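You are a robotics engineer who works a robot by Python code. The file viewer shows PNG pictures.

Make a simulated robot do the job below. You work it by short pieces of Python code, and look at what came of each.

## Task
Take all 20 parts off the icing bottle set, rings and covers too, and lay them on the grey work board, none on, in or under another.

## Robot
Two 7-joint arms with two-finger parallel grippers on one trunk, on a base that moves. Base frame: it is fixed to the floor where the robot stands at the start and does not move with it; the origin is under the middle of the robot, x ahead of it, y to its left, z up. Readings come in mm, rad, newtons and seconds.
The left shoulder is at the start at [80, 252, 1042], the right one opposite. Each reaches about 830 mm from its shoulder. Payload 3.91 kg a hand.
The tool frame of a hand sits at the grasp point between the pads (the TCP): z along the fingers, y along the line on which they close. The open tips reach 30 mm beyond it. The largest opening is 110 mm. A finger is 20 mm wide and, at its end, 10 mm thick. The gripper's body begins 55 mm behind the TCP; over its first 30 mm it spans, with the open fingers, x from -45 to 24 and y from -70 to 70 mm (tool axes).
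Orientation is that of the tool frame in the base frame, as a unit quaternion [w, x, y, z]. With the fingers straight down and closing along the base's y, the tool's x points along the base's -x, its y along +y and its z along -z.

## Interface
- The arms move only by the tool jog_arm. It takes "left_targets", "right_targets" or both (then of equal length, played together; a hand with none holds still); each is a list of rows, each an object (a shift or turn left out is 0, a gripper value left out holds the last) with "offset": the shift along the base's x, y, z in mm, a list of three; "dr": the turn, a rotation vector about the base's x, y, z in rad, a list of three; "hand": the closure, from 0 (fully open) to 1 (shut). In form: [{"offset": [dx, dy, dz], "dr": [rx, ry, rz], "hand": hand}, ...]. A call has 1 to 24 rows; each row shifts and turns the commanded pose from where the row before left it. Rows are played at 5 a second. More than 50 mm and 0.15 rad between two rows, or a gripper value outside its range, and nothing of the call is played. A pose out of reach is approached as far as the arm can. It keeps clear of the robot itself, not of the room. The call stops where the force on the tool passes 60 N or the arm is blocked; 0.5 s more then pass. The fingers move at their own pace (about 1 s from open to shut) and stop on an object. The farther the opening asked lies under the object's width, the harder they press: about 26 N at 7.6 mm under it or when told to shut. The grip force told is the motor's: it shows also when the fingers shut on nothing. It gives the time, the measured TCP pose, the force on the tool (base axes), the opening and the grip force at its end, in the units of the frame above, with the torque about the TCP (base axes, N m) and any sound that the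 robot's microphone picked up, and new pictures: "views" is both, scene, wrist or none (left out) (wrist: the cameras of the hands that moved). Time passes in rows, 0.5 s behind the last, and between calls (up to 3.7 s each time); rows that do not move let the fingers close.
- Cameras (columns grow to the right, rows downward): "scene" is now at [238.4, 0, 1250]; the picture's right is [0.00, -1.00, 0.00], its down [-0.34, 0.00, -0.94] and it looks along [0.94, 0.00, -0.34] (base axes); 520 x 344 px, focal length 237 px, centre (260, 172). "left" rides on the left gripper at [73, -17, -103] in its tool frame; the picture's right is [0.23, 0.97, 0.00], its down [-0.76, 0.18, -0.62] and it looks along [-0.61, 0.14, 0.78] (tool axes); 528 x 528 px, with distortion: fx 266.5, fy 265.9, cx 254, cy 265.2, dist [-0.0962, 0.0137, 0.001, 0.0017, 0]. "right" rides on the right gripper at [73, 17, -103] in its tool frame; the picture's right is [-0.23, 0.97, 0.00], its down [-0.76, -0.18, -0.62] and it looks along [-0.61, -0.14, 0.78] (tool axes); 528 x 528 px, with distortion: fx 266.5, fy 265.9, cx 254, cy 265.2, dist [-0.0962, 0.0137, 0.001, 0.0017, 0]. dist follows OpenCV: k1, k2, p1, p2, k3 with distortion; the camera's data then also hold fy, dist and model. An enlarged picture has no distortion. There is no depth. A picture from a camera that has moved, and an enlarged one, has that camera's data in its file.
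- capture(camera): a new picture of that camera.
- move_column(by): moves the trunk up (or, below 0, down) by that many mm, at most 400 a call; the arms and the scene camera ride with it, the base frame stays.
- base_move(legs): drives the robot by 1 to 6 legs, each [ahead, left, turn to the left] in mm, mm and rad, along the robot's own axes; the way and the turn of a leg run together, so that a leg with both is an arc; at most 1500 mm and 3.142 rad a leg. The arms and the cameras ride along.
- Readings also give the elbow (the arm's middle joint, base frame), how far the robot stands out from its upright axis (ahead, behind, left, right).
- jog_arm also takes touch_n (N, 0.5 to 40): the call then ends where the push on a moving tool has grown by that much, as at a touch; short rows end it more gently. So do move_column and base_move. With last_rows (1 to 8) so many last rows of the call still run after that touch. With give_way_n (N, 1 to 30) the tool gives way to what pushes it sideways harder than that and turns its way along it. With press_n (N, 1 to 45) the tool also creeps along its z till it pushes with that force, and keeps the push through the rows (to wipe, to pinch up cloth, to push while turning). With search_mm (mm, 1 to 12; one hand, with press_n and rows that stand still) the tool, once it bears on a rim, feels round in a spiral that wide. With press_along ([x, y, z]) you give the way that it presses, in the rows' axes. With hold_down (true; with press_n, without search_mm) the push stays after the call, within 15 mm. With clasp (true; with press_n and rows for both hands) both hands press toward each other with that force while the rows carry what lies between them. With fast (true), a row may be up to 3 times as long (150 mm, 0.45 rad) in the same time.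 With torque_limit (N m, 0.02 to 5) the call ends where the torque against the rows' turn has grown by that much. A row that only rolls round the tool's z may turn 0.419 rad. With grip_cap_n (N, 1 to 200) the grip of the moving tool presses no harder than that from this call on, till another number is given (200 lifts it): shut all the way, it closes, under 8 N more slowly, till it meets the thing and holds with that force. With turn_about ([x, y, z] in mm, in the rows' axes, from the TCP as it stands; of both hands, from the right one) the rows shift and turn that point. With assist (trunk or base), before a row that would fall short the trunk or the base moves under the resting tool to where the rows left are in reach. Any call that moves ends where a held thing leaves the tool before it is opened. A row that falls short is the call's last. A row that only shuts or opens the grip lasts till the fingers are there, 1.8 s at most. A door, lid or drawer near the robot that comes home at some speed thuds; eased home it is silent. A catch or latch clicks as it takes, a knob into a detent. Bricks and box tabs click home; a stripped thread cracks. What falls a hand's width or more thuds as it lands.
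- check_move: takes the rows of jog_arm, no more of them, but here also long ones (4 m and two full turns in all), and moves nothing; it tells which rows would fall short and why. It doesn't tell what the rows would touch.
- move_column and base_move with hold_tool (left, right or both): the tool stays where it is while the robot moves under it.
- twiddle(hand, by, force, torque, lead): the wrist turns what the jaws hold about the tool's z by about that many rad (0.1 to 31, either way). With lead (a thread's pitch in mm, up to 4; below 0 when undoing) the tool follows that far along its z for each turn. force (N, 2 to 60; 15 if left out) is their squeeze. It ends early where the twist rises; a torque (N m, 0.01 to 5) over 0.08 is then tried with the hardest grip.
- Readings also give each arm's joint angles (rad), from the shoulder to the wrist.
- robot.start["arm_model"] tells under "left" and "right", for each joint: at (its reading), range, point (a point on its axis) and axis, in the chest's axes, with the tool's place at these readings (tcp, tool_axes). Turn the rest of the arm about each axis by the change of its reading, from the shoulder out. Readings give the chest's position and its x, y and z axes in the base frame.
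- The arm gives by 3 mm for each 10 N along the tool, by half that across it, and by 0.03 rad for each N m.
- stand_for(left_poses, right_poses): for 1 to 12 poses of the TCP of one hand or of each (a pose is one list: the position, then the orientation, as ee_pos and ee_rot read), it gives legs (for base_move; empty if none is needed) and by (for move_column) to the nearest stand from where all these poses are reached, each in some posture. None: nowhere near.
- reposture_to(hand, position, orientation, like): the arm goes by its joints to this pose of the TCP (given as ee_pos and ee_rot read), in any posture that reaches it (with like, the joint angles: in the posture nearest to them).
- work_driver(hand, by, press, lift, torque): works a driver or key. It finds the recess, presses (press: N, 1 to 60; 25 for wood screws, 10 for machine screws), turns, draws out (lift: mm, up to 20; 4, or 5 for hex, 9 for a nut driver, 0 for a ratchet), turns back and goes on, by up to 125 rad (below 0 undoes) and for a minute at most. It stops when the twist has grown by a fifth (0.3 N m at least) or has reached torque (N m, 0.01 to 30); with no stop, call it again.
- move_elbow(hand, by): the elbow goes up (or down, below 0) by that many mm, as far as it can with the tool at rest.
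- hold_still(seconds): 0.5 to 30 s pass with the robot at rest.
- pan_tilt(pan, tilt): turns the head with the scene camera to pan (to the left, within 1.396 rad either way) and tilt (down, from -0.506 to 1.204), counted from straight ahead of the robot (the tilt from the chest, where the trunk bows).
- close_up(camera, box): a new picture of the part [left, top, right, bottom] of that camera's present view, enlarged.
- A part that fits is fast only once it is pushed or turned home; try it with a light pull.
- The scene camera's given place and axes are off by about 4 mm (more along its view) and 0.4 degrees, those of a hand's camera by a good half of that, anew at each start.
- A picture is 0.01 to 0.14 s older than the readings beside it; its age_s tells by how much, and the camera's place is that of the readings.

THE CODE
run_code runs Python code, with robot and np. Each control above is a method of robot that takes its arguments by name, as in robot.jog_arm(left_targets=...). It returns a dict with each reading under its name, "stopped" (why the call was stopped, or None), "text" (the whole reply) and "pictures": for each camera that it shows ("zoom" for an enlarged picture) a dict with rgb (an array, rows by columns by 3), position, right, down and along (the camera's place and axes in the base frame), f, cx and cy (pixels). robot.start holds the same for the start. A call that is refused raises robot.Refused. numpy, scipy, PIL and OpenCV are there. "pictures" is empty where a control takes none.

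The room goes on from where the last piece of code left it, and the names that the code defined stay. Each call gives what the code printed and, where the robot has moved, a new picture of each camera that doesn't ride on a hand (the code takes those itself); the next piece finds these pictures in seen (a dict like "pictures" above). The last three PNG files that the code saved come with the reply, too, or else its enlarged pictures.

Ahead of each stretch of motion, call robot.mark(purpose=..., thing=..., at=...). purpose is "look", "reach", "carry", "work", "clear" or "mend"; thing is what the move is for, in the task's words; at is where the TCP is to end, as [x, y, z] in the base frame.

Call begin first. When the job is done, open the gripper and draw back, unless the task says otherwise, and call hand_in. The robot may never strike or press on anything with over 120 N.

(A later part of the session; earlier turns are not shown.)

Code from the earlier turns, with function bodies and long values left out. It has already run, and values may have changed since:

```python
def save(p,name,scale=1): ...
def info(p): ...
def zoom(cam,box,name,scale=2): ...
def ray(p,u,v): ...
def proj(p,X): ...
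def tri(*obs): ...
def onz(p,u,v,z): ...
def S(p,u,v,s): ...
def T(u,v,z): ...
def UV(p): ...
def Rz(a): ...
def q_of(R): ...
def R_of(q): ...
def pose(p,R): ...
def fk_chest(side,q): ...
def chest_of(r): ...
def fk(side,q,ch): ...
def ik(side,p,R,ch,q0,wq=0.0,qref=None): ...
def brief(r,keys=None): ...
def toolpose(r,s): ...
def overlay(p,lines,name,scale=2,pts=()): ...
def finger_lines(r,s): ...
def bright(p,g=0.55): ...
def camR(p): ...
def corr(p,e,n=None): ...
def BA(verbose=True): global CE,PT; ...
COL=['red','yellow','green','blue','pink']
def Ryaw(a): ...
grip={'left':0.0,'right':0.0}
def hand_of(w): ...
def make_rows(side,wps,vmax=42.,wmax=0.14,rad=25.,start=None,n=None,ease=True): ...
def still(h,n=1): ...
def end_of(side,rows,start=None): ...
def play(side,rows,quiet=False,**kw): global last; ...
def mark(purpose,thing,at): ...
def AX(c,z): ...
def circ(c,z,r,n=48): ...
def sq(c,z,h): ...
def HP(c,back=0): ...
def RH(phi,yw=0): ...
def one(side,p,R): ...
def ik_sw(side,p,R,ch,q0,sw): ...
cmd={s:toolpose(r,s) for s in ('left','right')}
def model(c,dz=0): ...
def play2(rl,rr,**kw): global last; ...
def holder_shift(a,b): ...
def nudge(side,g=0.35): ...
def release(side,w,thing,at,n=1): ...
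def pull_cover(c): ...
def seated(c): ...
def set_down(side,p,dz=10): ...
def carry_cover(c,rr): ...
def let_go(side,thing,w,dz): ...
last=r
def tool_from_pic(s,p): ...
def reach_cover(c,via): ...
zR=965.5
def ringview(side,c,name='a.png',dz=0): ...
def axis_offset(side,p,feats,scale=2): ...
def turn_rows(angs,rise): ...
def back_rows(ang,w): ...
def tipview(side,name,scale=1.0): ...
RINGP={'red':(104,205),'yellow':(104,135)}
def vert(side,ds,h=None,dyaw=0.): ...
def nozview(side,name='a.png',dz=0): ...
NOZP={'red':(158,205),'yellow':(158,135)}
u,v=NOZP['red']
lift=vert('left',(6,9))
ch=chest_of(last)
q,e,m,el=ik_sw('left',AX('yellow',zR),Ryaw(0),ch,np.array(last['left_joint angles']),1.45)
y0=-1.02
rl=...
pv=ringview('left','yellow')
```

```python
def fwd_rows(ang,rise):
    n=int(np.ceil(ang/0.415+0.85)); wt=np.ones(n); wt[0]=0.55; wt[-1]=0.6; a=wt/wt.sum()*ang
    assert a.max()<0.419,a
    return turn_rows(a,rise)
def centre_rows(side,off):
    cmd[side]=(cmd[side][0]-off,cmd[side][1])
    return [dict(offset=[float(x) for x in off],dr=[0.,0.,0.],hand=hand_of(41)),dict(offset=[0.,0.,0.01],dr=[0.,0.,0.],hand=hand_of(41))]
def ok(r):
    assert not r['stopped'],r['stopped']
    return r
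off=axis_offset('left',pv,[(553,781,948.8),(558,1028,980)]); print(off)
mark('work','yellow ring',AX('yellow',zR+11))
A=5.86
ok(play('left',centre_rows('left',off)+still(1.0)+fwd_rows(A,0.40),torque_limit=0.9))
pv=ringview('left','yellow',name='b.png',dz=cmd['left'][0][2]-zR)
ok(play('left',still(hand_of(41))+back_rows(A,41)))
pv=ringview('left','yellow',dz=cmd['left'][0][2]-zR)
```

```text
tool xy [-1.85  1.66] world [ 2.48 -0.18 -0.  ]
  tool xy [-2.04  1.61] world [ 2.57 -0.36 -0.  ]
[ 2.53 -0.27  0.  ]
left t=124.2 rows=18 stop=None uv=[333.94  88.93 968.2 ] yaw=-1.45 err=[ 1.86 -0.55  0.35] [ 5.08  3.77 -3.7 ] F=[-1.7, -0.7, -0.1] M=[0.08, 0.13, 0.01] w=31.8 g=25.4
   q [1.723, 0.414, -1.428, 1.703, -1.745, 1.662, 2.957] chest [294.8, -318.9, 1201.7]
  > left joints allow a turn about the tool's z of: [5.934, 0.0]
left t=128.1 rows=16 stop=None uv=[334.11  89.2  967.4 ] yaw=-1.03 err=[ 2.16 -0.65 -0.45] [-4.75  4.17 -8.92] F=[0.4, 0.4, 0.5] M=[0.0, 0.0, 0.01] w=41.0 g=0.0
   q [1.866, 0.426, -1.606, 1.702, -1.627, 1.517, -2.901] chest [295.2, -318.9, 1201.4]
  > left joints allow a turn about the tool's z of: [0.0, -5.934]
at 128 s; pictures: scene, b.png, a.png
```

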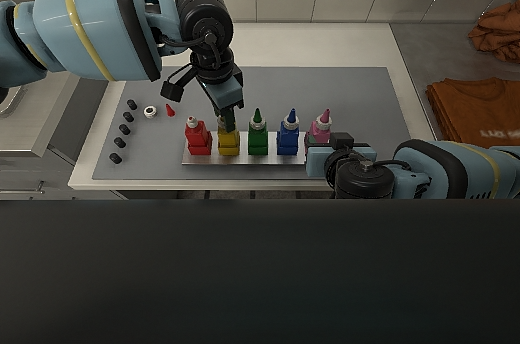

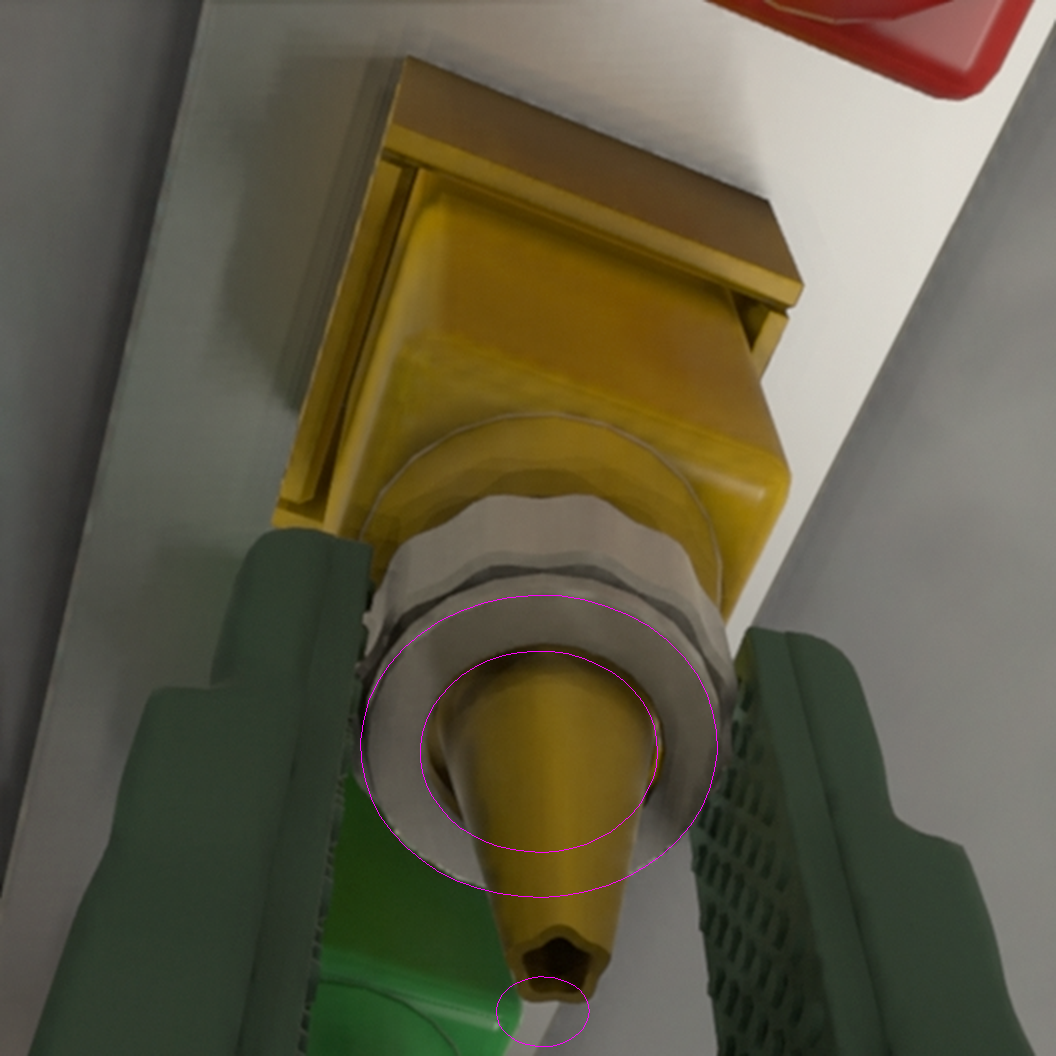

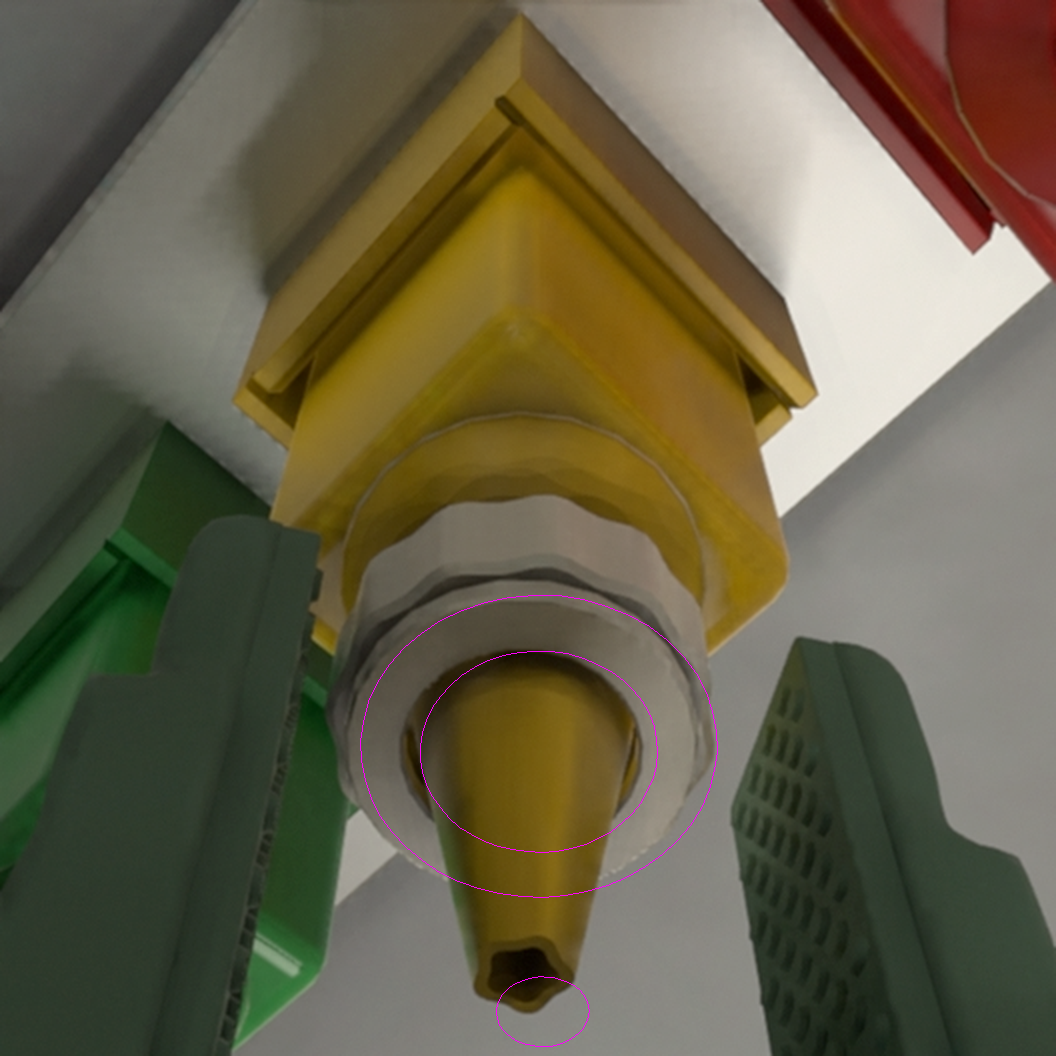

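```python
off=axis_offset('left',pv,[(522,751,951.1)])*0.6
cmd['left']=(cmd['left'][0]-off,cmd['left'][1])
rows=still(1.0)+fwd_rows(A,0.40)
for w in rows[1:4]: w['offset']=[float(x) for x in np.array(w['offset'])+off/3]
ok(play('left',rows,torque_limit=0.9))
ok(play('left',still(hand_of(41))+back_rows(A+0.03,41)))
pv=ringview('left','yellow',name='b.png',dz=cmd['left'][0][2]-zR)
rows=still(1.0)+fwd_rows(A+0.03,0.40)
for w in rows[-4:]: w['offset'][2]+=1.0
ok(play('left',rows+still(1.0,2),torque_limit=0.9))
pv=ringview('left','yellow',dz=cmd['left'][0][2]-zR)
```

```text
tool xy [ 0.44 -1.57] world [-1.44 -0.77  0.  ]
left t=132.0 rows=16 stop=None uv=[335.07  89.39 970.7 ] yaw=-1.45 err=[ 2.56 -1.55  0.5 ] [ 4.42 -0.66 -3.7 ] F=[-0.2, 0.5, 0.6] M=[0.09, 0.05, -0.02] w=31.9 g=25.6
   q [1.742, 0.417, -1.445, 1.705, -1.73, 1.648, 2.962] chest [294.8, -318.9, 1202.1]
  > left joints allow a turn about the tool's z of: [5.934, 0.0]
left t=135.9 rows=16 stop=None uv=[334.3   88.23 969.1 ] yaw=-1.06 err=[ 1.26 -1.05 -1.1 ] [-2.64 -1.03 -7.54] F=[0.1, 0.0, -0.2] M=[-0.01, -0.02, 0.01] w=41.0 g=0.1
   q [1.868, 0.428, -1.602, 1.709, -1.627, 1.52, -2.925] chest [295.1, -319.0, 1201.6]
  > left joints allow a turn about the tool's z of: [0.0, -5.934]
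left t=140.0 rows=19 stop=None uv=[335.37  88.91 977.  ] yaw=-1.45 err=[ 2.16 -1.95  0.45] [ 7.87  4.26 -3.7 ] F=[-0.6, 0.6, -0.3] M=[0.01, 0.08, -0.05] w=31.0 g=25.3
   q [1.747, 0.415, -1.429, 1.703, -1.719, 1.665, 2.96] chest [295.0, -319.0, 1202.0]
  > left joints allow a turn about the tool's z of: [5.934, 0.0]
at 140 s; pictures: scene, b.png, a.png
```

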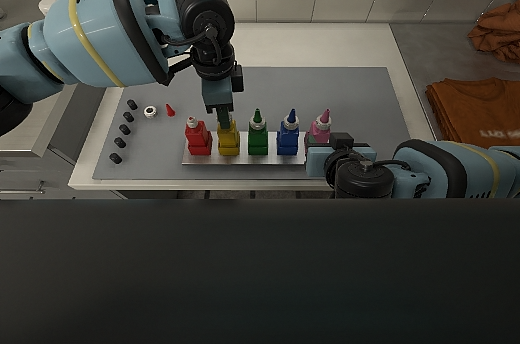

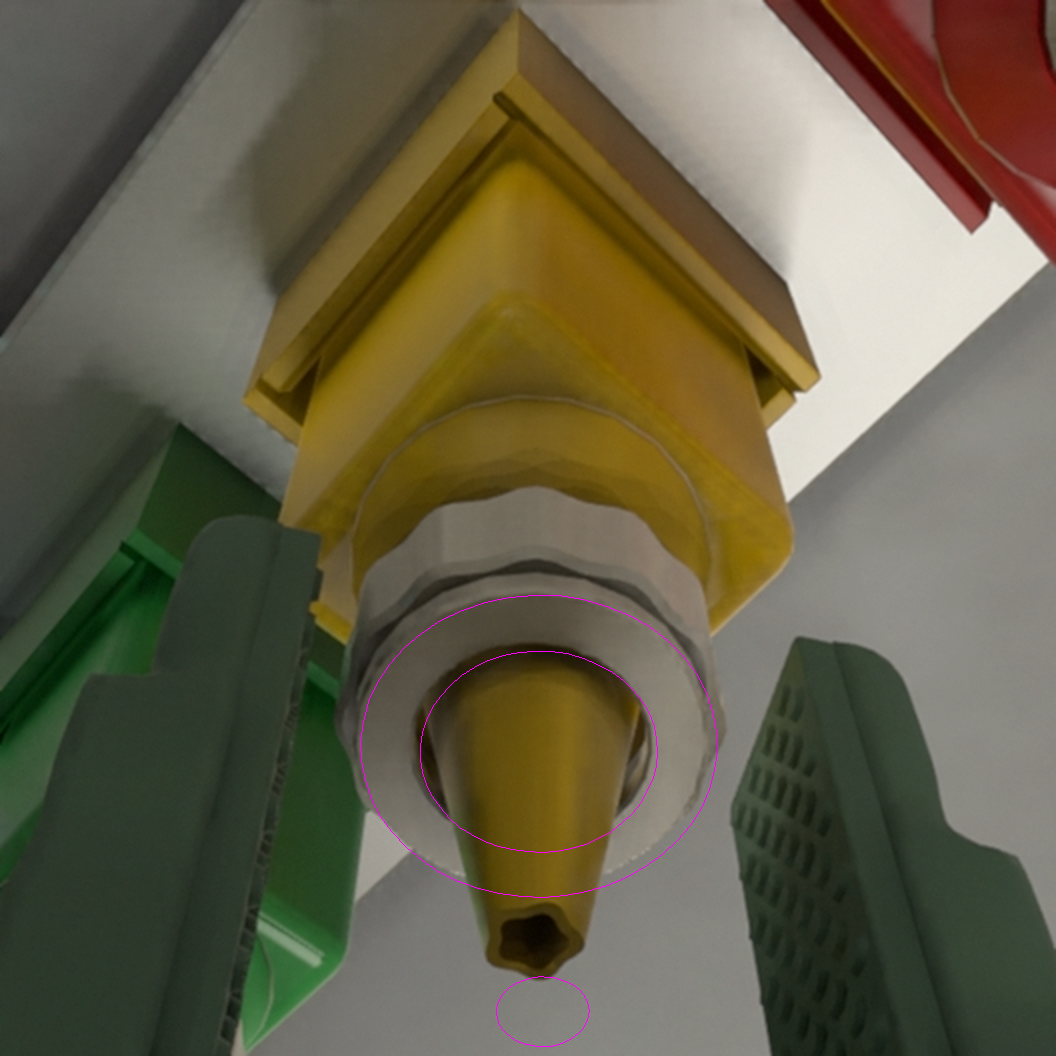

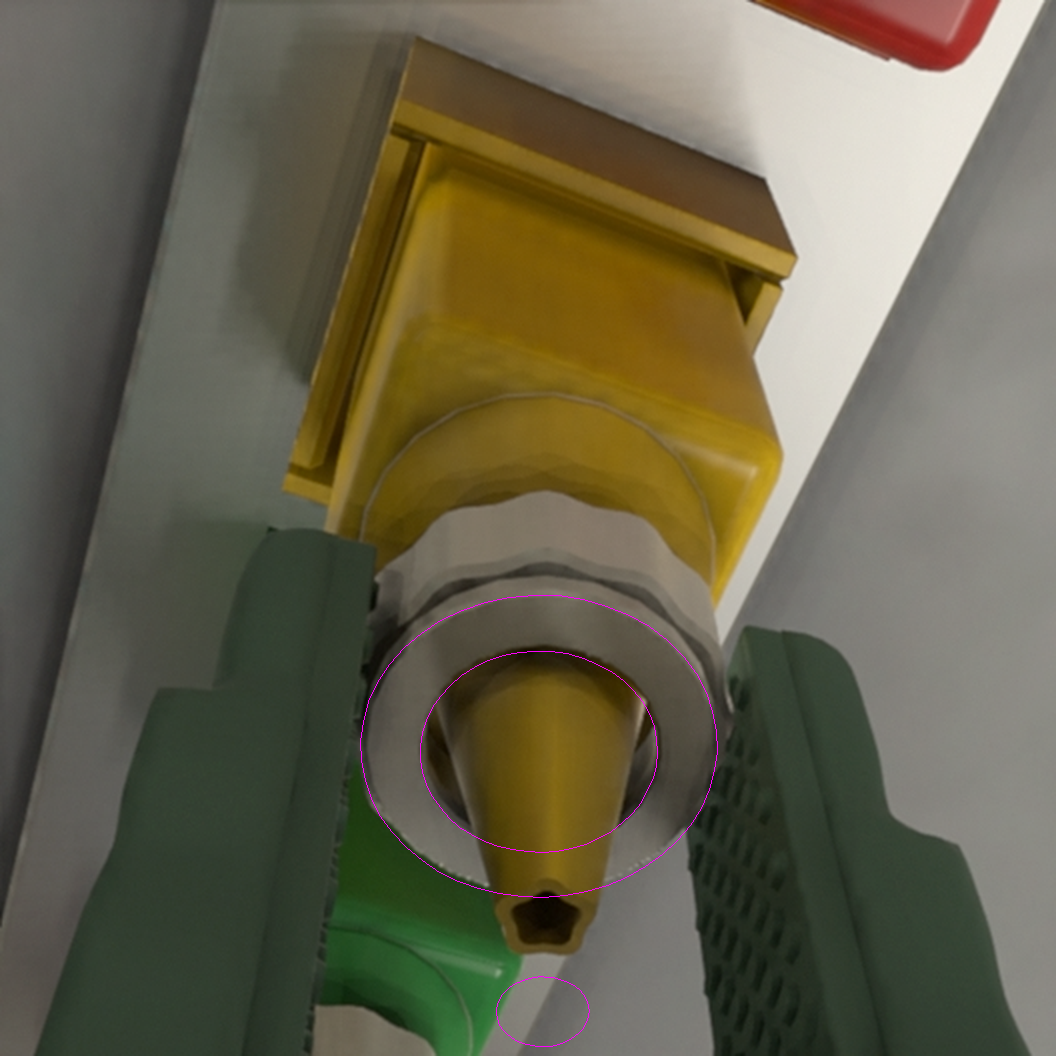

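```python
sN=robot.close_up(camera='scene',box=[180,95,280,161])['pictures']['zoom']
overlay(corr(sN,CE['scene']),[sq(PT[c],919.3,19.7) for c in COL[:3]]+[sq(PT[c],873.3,24.5) for c in COL[:3]],'a.png',2);
```

```text
at 140 s; pictures: a.png
```

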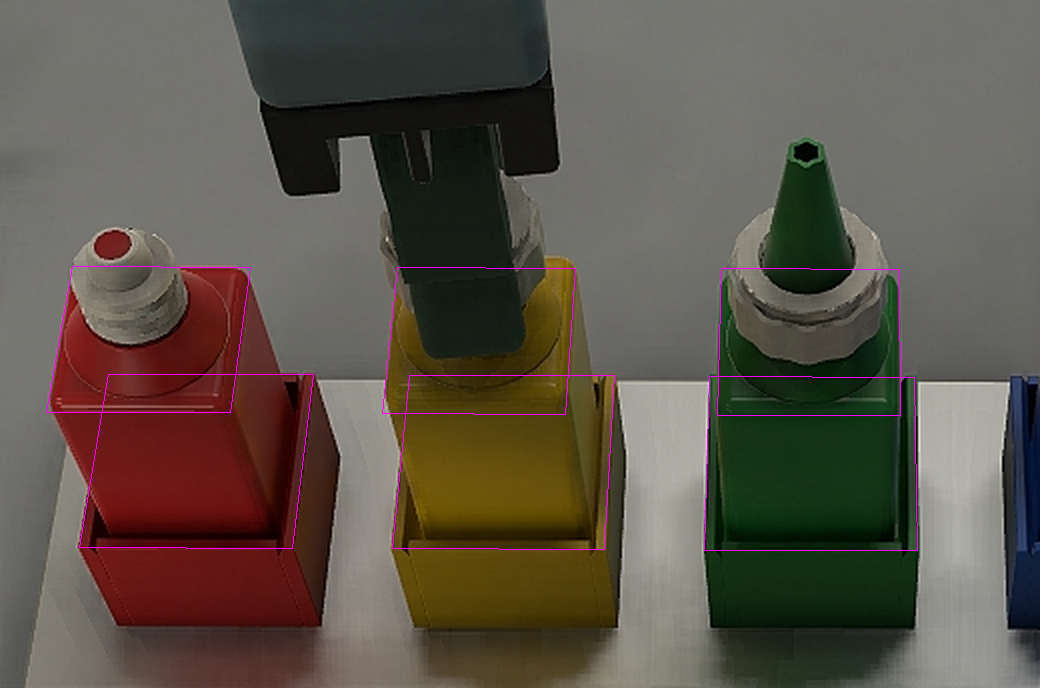

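```python
rows=vert('left',[-3.4])+still(1.0)+still(hand_of(41))+back_rows(1.95,41)
ok(play('left',rows))
rows=still(1.0)+fwd_rows(1.9,0.40)
for w in rows[-2:]: w['offset'][2]+=2.0
ok(play('left',rows,torque_limit=0.9))
pv=ringview('left','yellow',dz=cmd['left'][0][2]-zR)
def seatview(box,cols,name='b.png'):
    p=robot.close_up(camera='scene',box=box)['pictures']['zoom']
    overlay(corr(p,CE['scene']),[sq(PT[c],919.3,19.7) for c in cols],name,2); return p
sN=seatview([180,95,280,161],COL[:3])
```

```text
left t=142.4 rows=9 stop=None uv=[335.01  90.02 974.8 ] yaw=2.89 err=[ 3.16 -1.35  1.65] [ 6.03  1.91 -1.9 ] F=[-0.2, -0.4, 0.4] M=[0.0, 0.03, 0.0] w=41.0 g=0.1
   q [1.805, 0.421, -1.504, 1.705, -1.679, 1.607, 1.018] chest [295.0, -318.7, 1201.8]
  > left joints allow a turn about the tool's z of: [4.014, -1.92]
Traceback (most recent call last):
  File "code75", line 6, in <module>
    ok(play('left',rows,torque_limit=0.9))
       ~~~~^^^^^^^^^^^^^^^^^^^^^^^^^^^^^^
  File "code20", line 41, in play
    r=robot.jog_arm(**{side+'_targets':rows},**kw); last=r; LOG.append(r)
Refused: row 6 steps farther than a row can; nothing moved
at 142 s; pictures: scene
```

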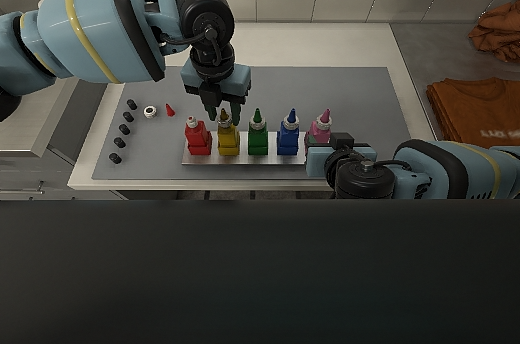

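```python
def seatview(box,cols,name='b.png'):
    p=robot.close_up(camera='scene',box=box)['pictures']['zoom']
    overlay(corr(p,CE['scene']),[sq(PT[c],919.3,19.7) for c in cols],name,2); return p
rows=still(1.0)+fwd_rows(1.9,0.40)+vert('left',(2,3),h=1.0)
ok(play('left',rows,torque_limit=0.9))
pv=ringview('left','yellow',dz=cmd['left'][0][2]-zR)
sN=seatview([180,95,280,161],COL[:3])
```

```text
left t=144.9 rows=9 stop=None uv=[335.84  88.7  979.6 ] yaw=-1.49 err=[ 2.06 -2.45  0.69] [ 1.95  6.02 -0.91] F=[0.9, -0.2, -1.4] M=[0.01, 0.03, 0.04] w=31.9 g=25.8
   q [1.766, 0.417, -1.443, 1.707, -1.702, 1.655, 2.915] chest [295.0, -318.1, 1201.5]
  > left joints allow a turn about the tool's z of: [5.934, 0.0]
at 145 s; pictures: scene, a.png, b.png
```

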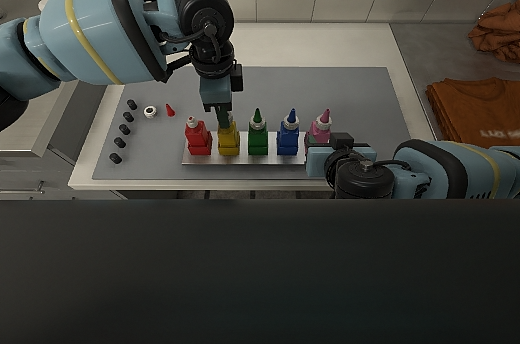

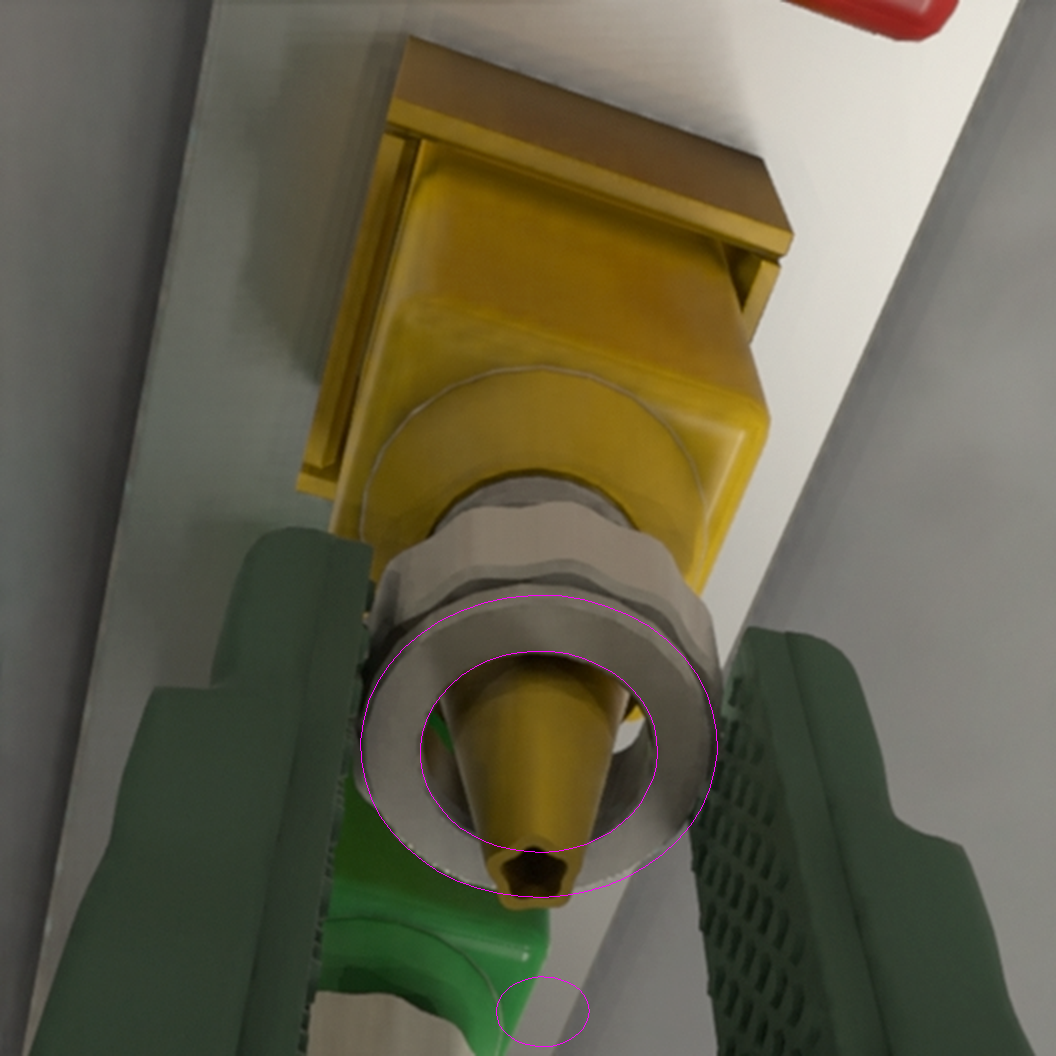

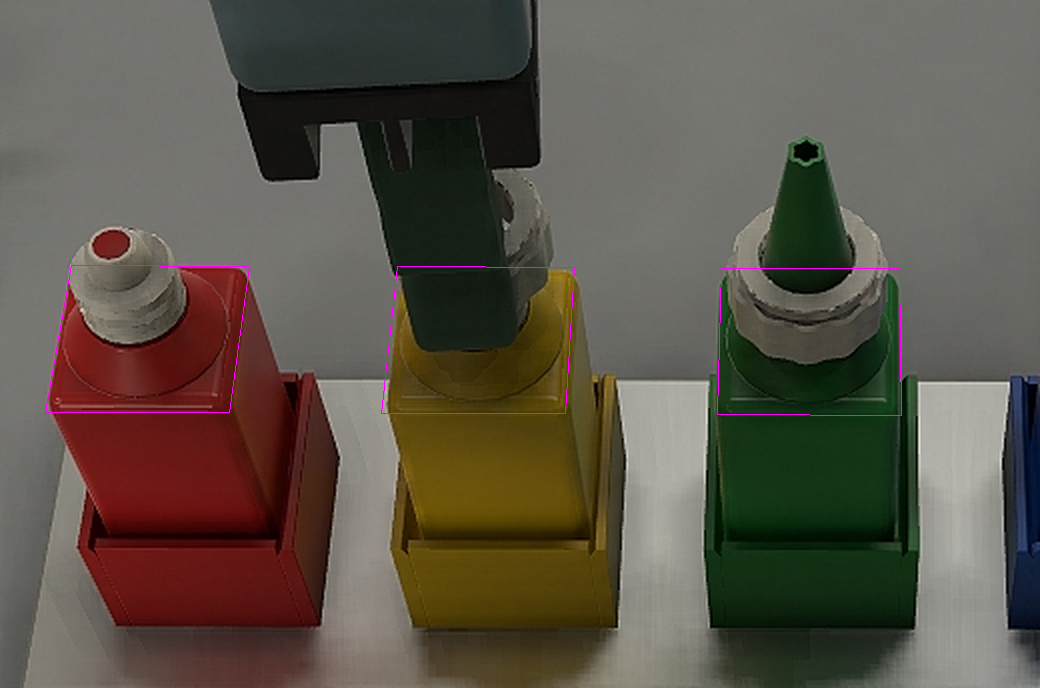

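```python
def yaw_of(side):  # modulo a full turn
    return float(((cmd[side][1]*Ryaw(0).inv()).as_rotvec())[2])
nudge('left',0.5)
u,v=RINGP['yellow']; zRP=858.3
mark('carry','yellow ring',T(u,v,zRP))
lift=vert('left',(8,16,16,8),dyaw=-0.1)
rl=lift+make_rows('left',[(T(215,125,1020),Ryaw(3.85),None),(T(u,v,915),Ryaw(3.25),None),(T(u,v,zRP+10),Ryaw(3.14),None)],rad=30,vmax=42,start=end_of('left',lift))+set_down('left',None)
print(len(rl),robot.check_move(left_targets=rl)['text'])
r=play('left',rl)
zoom('left',[165,130,345,310],'a.png',1.2);
```

```text
17 every row is in reach
left t=148.6 rows=17 stop=None uv=[102.74 135.2  861.9 ] yaw=3.14 err=[-0.08  1.27  3.6 ] [ 4.2  -1.55  0.52] F=[-0.8, 1.6, 6.2] M=[0.12, 0.12, 0.03] w=31.9 g=26.5
   q [1.59, 0.84, -1.51, 1.534, -1.791, 1.377, 0.702] chest [294.1, -319.6, 1202.5]
  > left joints allow a turn about the tool's z of: [3.665, -2.269]
at 149 s; pictures: scene, a.png
```

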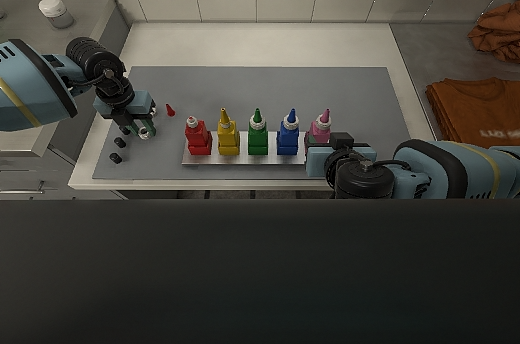

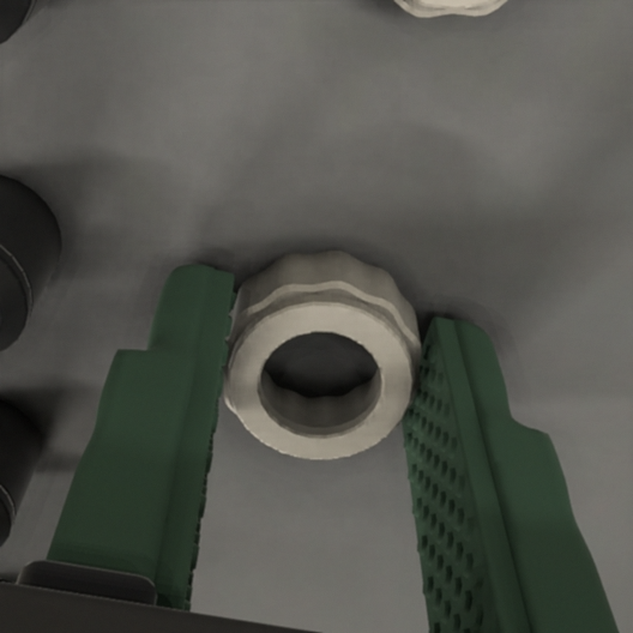

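```python
p=cmd['left'][0]+[0,0,45]; mark('clear','yellow ring',p)
r=play('left',vert('left',[2],h=1.0)+still(hand_of(43))+vert('left',(17,26),h=hand_of(43)),quiet=True)
nudge('left',0.5)
mark('reach','yellow nozzle',AX('yellow',978.5))
rl=make_rows('left',[(T(210,125,1030),Ryaw(2.45),36),(AX('yellow',1040),Ryaw(1.8),34),(AX('yellow',978.5),Ryaw(1.6),32)],rad=22,vmax=45)
r=play('left',rl)
pv=nozview('left')
```

```text
left t=150.1 rows=4 stop=None uv=[104.46 135.53 902.4 ] yaw=3.14 err=[ 0.62 -0.33 -0.9 ] [ 4.2  -1.55  0.52] F=[0.6, 1.2, -1.0] M=[0.03, -0.01, 0.02] w=43.1 g=0.1
  > left joints allow a turn about the tool's z of: [3.665, -2.269]
left t=153.1 rows=13 stop=None uv=[331.74  86.45 980.1 ] yaw=1.60 err=[-1.04  1.05  1.6 ] [4.03 1.93 0.29] F=[-0.4, -0.2, -0.1] M=[0.01, 0.0, -0.03] w=32.8 g=0.0
   q [1.808, 0.431, -1.499, 1.717, -1.669, 1.614, -0.269] chest [294.8, -318.9, 1201.8]
  > left joints allow a turn about the tool's z of: [2.618, -3.316]
at 153 s; pictures: scene, a.png
```

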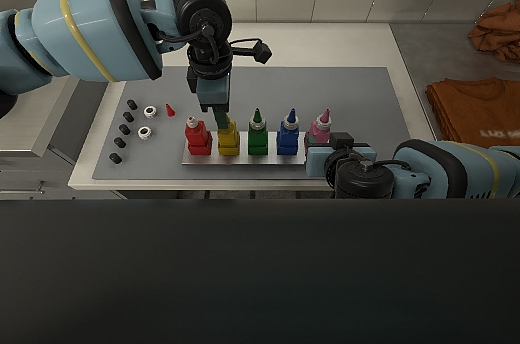

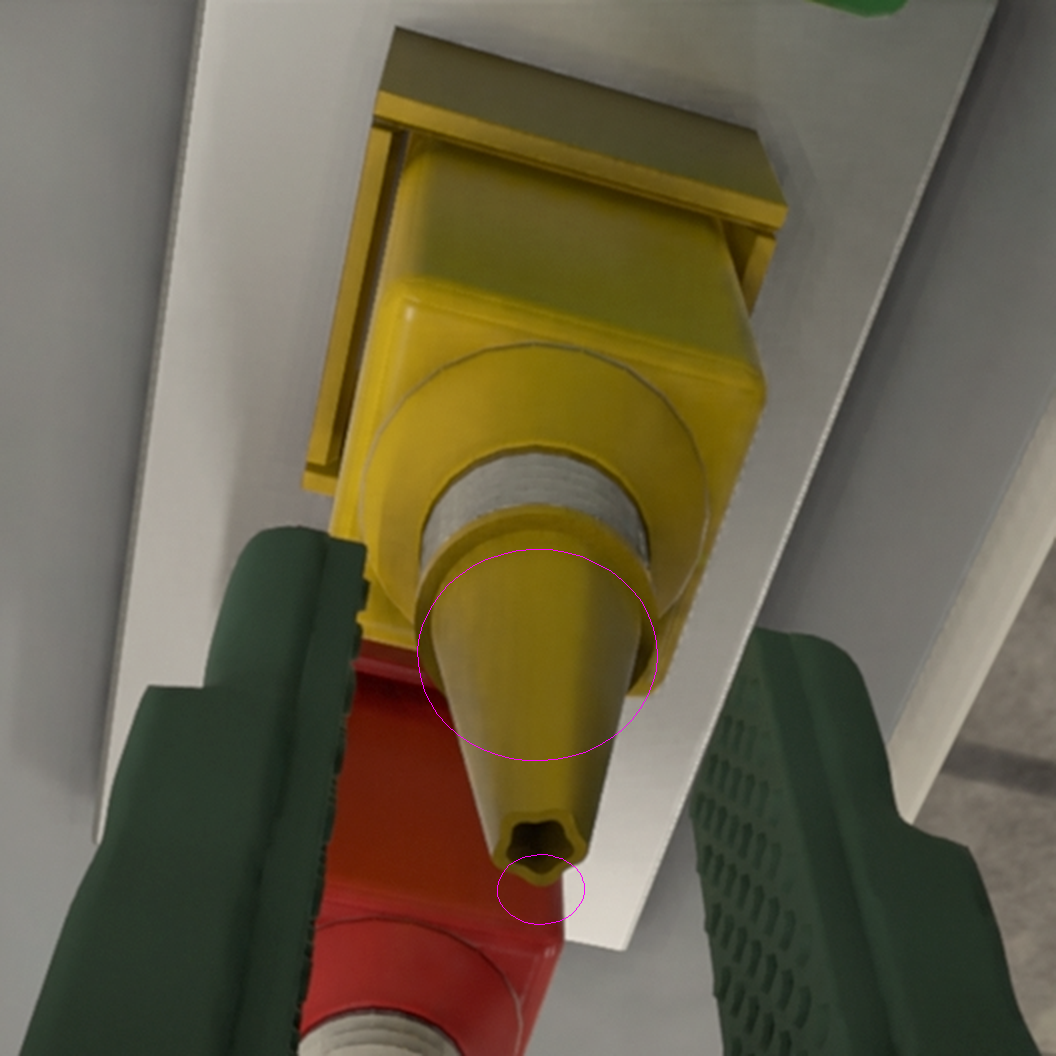

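```python
cmd['left']=(cmd['left'][0]+[0,0,0.8],cmd['left'][1])
off=axis_offset('left',pv,[(535,615,945),(539,846,980)])
mark('work','yellow nozzle',AX('yellow',1008))
rows=[dict(offset=[float(off[0]),float(off[1]),-0.8],dr=[0.,0.,0.],hand=hand_of(28)),dict(offset=[0.,0.,0.01],dr=[0.,0.,0.],hand=hand_of(27))]+still(1.0)+vert('left',(3,6,9,10),h=1.0)
cmd['left']=(cmd['left'][0]-off*0.6,cmd['left'][1])
r=ok(play('left',rows))
pv=nozview('left',dz=cmd['left'][0][2]-978.5)
```

```text
tool xy [ 4.   -1.19] world [ 2.14 -3.58 -0.03]
  tool xy [ 3.39 -0.96] world [ 1.77 -3.05 -0.02]
left t=155.4 rows=7 stop=None uv=[ 336.06   88.75 1007.4 ] yaw=1.60 err=[ 1.38 -1.32  0.89] [3.68 4.74 0.29] F=[0.3, 0.0, 0.0] M=[-0.01, 0.01, 0.02] w=16.6 g=26.1
   q [1.847, 0.414, -1.471, 1.703, -1.63, 1.655, -0.265] chest [294.8, -318.8, 1201.8]
  > left joints allow a turn about the tool's z of: [2.618, -3.316]
at 155 s; pictures: scene, a.png
```

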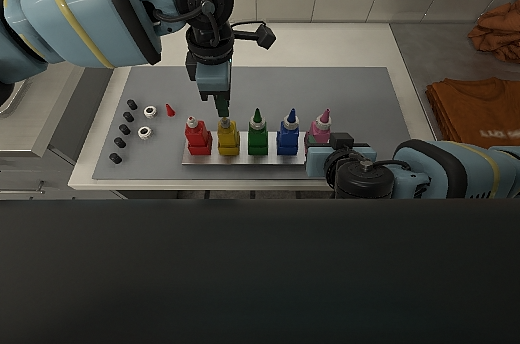

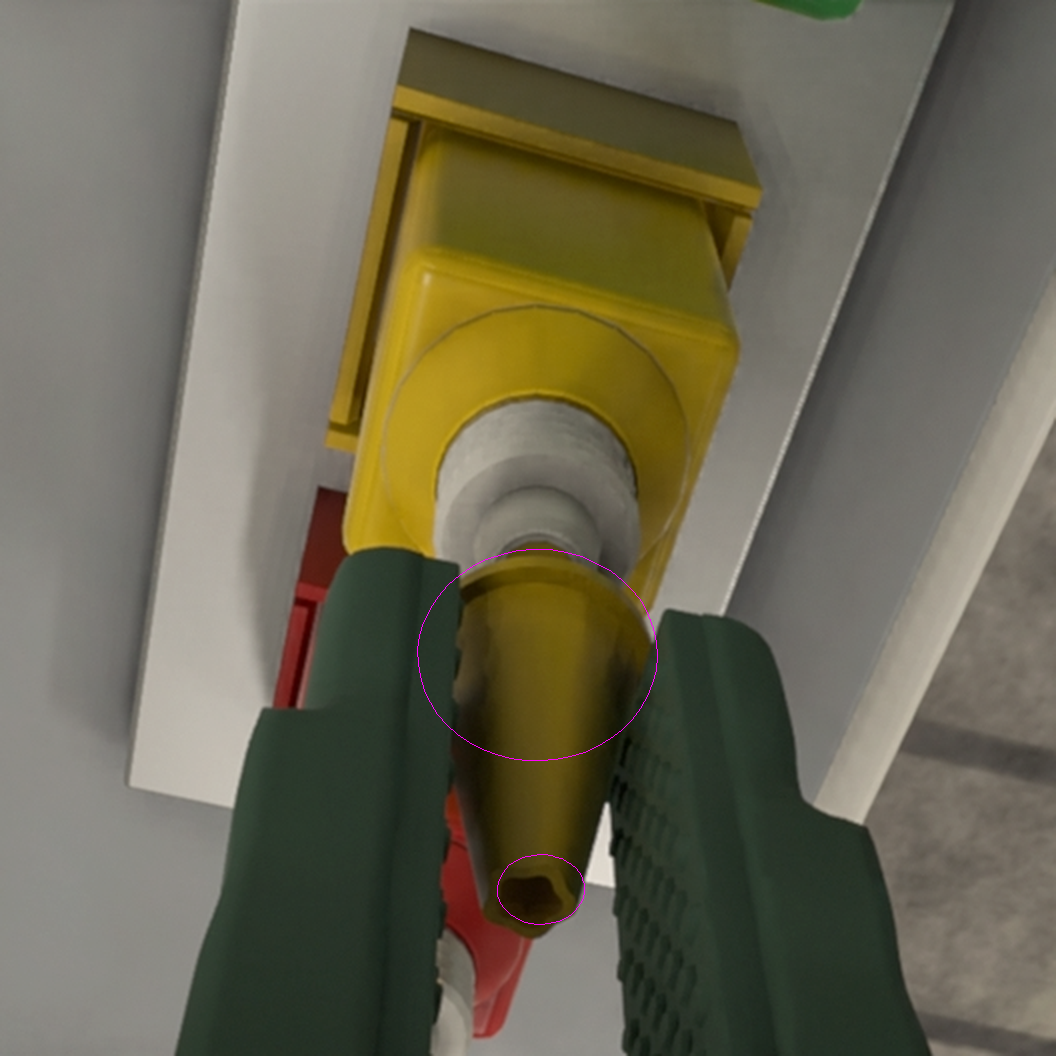

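```python
nudge('left',0.4)
u,v=NOZP['yellow']; zNP=863.2
mark('carry','yellow nozzle',T(u,v,zNP))
rl=make_rows('left',[(T(215,130,1003),Ryaw(0.85),None),(T(u,v,925),Ryaw(0.25),None),(T(u,v,zNP+10),Ryaw(0.1),None)],rad=30,vmax=42)+set_down('left',None)
r=ok(play('left',rl))
zoom('left',[165,130,345,310],'b.png',1.0);
```

```text
left t=158.7 rows=15 stop=None uv=[159.02 135.5  862.6 ] yaw=0.10 err=[ 0.71 -0.88 -0.6 ] [ 1.33  4.27 -2.06] F=[0.3, 0.2, 0.1] M=[-0.02, 0.0, 0.03] w=16.6 g=26.3
   q [1.648, 0.737, -1.593, 1.552, -1.775, 1.367, -2.211] chest [295.2, -318.3, 1203.5]
  > left joints allow a turn about the tool's z of: [0.698, -5.236]
at 159 s; pictures: scene, b.png
```

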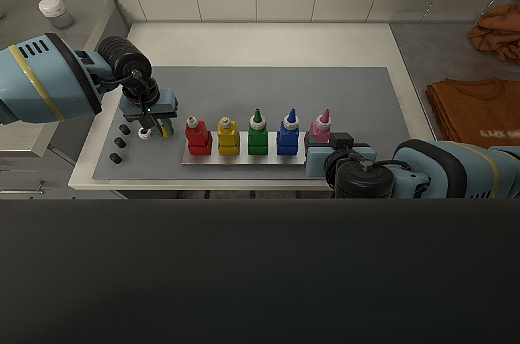

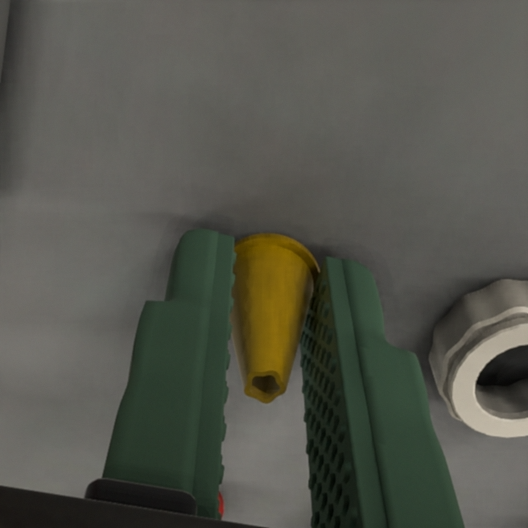

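```python
r=let_go('left','yellow nozzle',32,52)
zBG=930.
mark('reach','red bottle',AX('red',zBG))
rl=make_rows('left',[(T(195,118,1003),Ryaw(0),50),(AX('red',1008),None,54),(AX('red',zBG),None,52)],rad=24,vmax=42)
r=ok(play('left',rl))
def botview(side,name='a.png',dz=0):
    p=robot.close_up(camera=side,box=[155,130,355,330])['pictures']['zoom']
    tp,tR=tool_from_pic(side,p); zt=cmd[side][0][2]
    M=[np.array([tp+tR.apply([a*19.8,b*19.8,zt-919.3-dz]) for a,b in [(1,1),(1,-1),(-1,-1),(-1,1),(1,1)]]),np.array([tp+tR.apply([17.5*np.cos(a),17.5*np.sin(a),zt-919.5-dz]) for a in np.linspace(0,2*np.pi,49)])]
    overlay(bright(corr(p,CE[side]),.85),M,name,1.6); return p
pv=botview('left')
```

```text
left t=160.0 rows=3 stop=None uv=[159.61 134.95 915.5 ] yaw=0.10 err=[ 0.31 -1.58  0.3 ] [ 3.31  4.59 -2.06] F=[-0.3, 0.2, -0.3] M=[0.03, -0.02, 0.01] w=31.7 g=0.0
  > left joints allow a turn about the tool's z of: [0.698, -5.236]
left t=161.9 rows=7 stop=None uv=[263.19  87.22 929.8 ] yaw=-0.00 err=[ 0.3  -2.26 -0.2 ] [ 2.21 -1.77 -3.06] F=[0.1, 1.0, -1.1] M=[0.0, -0.01, 0.02] w=52.8 g=0.1
   q [1.745, 0.613, -1.569, 1.784, -1.738, 1.504, -1.972] chest [295.1, -318.4, 1203.8]
  > left joints allow a turn about the tool's z of: [1.047, -5.061]
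at 162 s; pictures: scene, a.png
```

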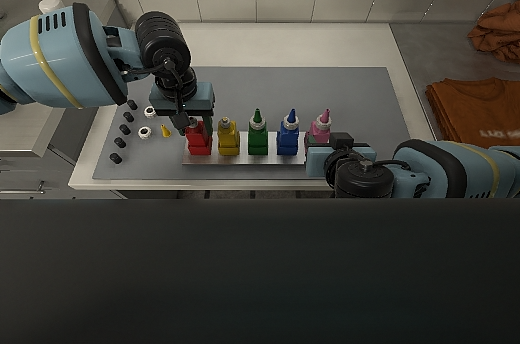

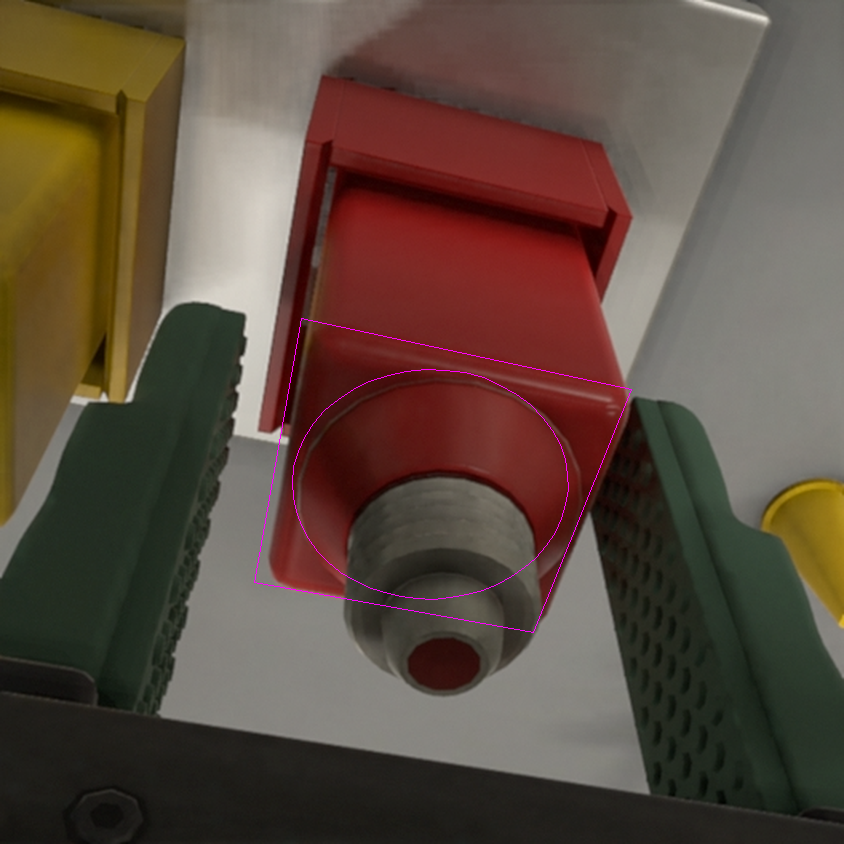

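```python
BOTP={c:(UV(PT[c])[0],188) for c in COL}
def take_bottle(side,c,off,zp=None):
    u,v=BOTP[c]
    mark('carry',c+' bottle',T(u,v,zBG-10.5))
    rows=[dict(offset=[float(off[0]),float(off[1]),0.],dr=[0.,0.,0.],hand=hand_of(48))]+still(1.0)+vert(side,(5,13,17,12),h=1.0)
    cmd[side]=(cmd[side][0]-off,cmd[side][1]); grip[side]=1.0
    st=end_of(side,rows)
    rows+=make_rows(side,[(T(u,v,zBG+49),None,None),(T(u,v,zBG-5 if zp is None else zp+8),None,None)],rad=25,vmax=38,start=st)
    if zp is not None: rows+=vert(side,(-5.5,-2.5),h=1.0)
    return ok(play(side,rows))
off=axis_offset('left',pv,[(440,494,919.5)],scale=1.6)
r=take_bottle('left','red',off)
r=play('left',vert('left',[-1.5]*7),touch_n=3.0)
pv=botview('left',dz=-10.5)
```

```text
tool xy [0.19 1.23] world [-0.46  1.16  0.  ]
left t=164.9 rows=12 stop=None uv=[262.85 189.15 923.5 ] yaw=-0.00 err=[ 1.55 -1.63 -1.5 ] [ 2.43 -3.75 -3.06] F=[-0.4, 0.0, -1.3] M=[0.0, 0.02, 0.04] w=39.3 g=26.0
   q [1.751, 0.428, -1.541, 1.295, -1.714, 1.487, -2.278] chest [295.3, -318.3, 1203.8]
  > left joints allow a turn about the tool's z of: [0.698, -5.585]
left t=166.7 rows=7 stop=stopped in row 7 (left hand): the force on the tool changed by as much as was asked; the commanded pose now lies on the row's line, as far along as the tool got uv=[261.2  188.19 917.5 ] yaw=-0.00 err=[ 0.25 -0.23  3.  ] [ 0.44 -3.98 -3.06] F=[0.2, 1.1, -0.6] M=[-0.03, -0.01, -0.01] w=39.3 g=25.7
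   q [1.742, 0.429, -1.545, 1.293, -1.719, 1.477, -2.281] chest [295.2, -318.3, 1203.7]
  > left joints allow a turn about the tool's z of: [0.698, -5.585]
  > stopped in row 7 (left hand): the force on the tool changed by as much as was asked; the commanded pose now lies on the row's line, as far along as the tool got
at 167 s; pictures: scene, a.png
```

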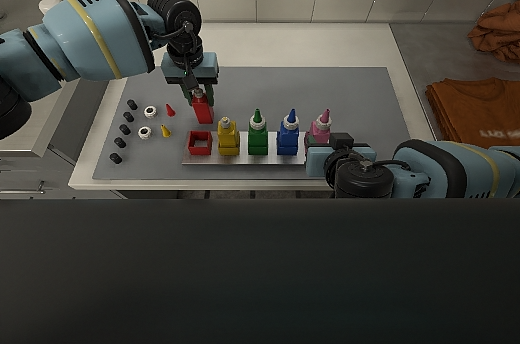

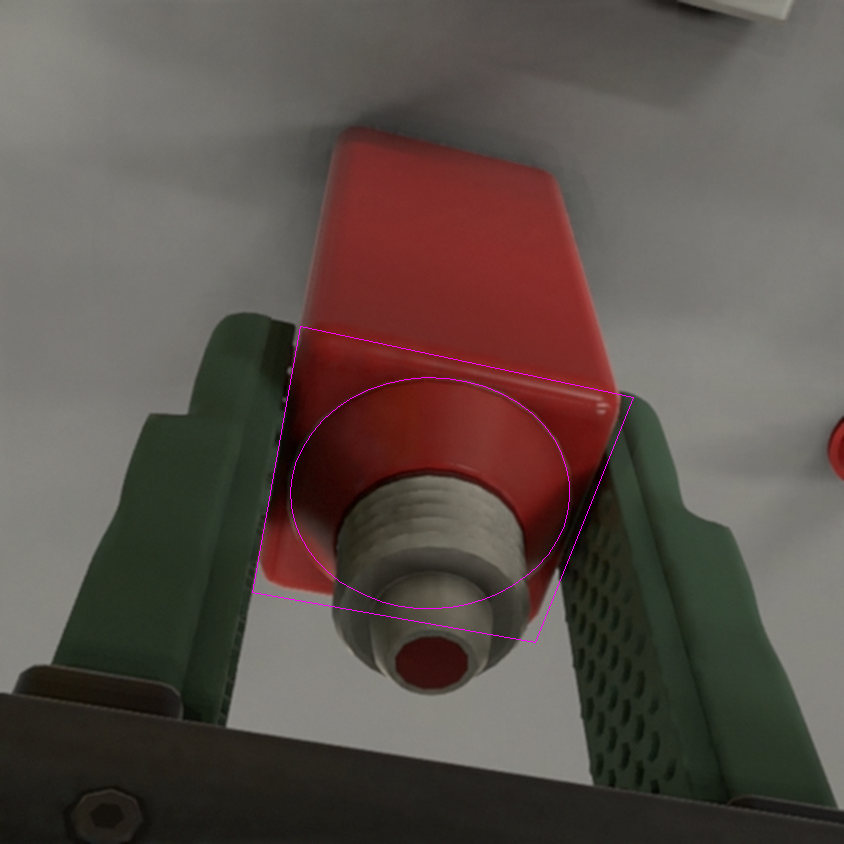

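```python
cmd['left']=(cmd['left'][0]+[0,0,0.5],Ryaw(0))
def let_go_bottle(side,c):
    p=cmd[side][0]+[0,0,72]; mark('clear',c+' bottle',p)
    return play(side,still(hand_of(53),1)+vert(side,(14,28,30),h=hand_of(53)),quiet=True)
r=let_go_bottle('left','red')
zBG=933.
mark('reach','yellow bottle',AX('yellow',zBG))
rl=make_rows('left',[(T(290,148,1012),Ryaw(0),54),(AX('yellow',1010),None,54),(AX('yellow',zBG),None,52)],rad=24,vmax=42)
r=ok(play('left',rl))
pv=botview('left')
```

```text
left t=168.2 rows=4 stop=None uv=[260.84 186.63 989.3 ] yaw=-0.00 err=[-1.6  0.  -0.7] [ 0.44 -3.98 -3.06] F=[-0.1, 0.4, -0.2] M=[0.01, 0.02, 0.02] w=53.5 g=0.1
  > left joints allow a turn about the tool's z of: [0.698, -5.236]
left t=170.1 rows=6 stop=None uv=[331.76  86.55 933.6 ] yaw=-0.00 err=[-0.94  1.05  0.6 ] [ 6.4  -3.31 -1.07] F=[-0.3, 1.2, -0.4] M=[-0.03, -0.01, 0.0] w=52.4 g=0.0
   q [1.738, 0.428, -1.553, 1.7, -1.747, 1.539, -1.874] chest [295.2, -318.3, 1203.8]
  > left joints allow a turn about the tool's z of: [1.047, -5.061]
at 170 s; pictures: scene, a.png
```

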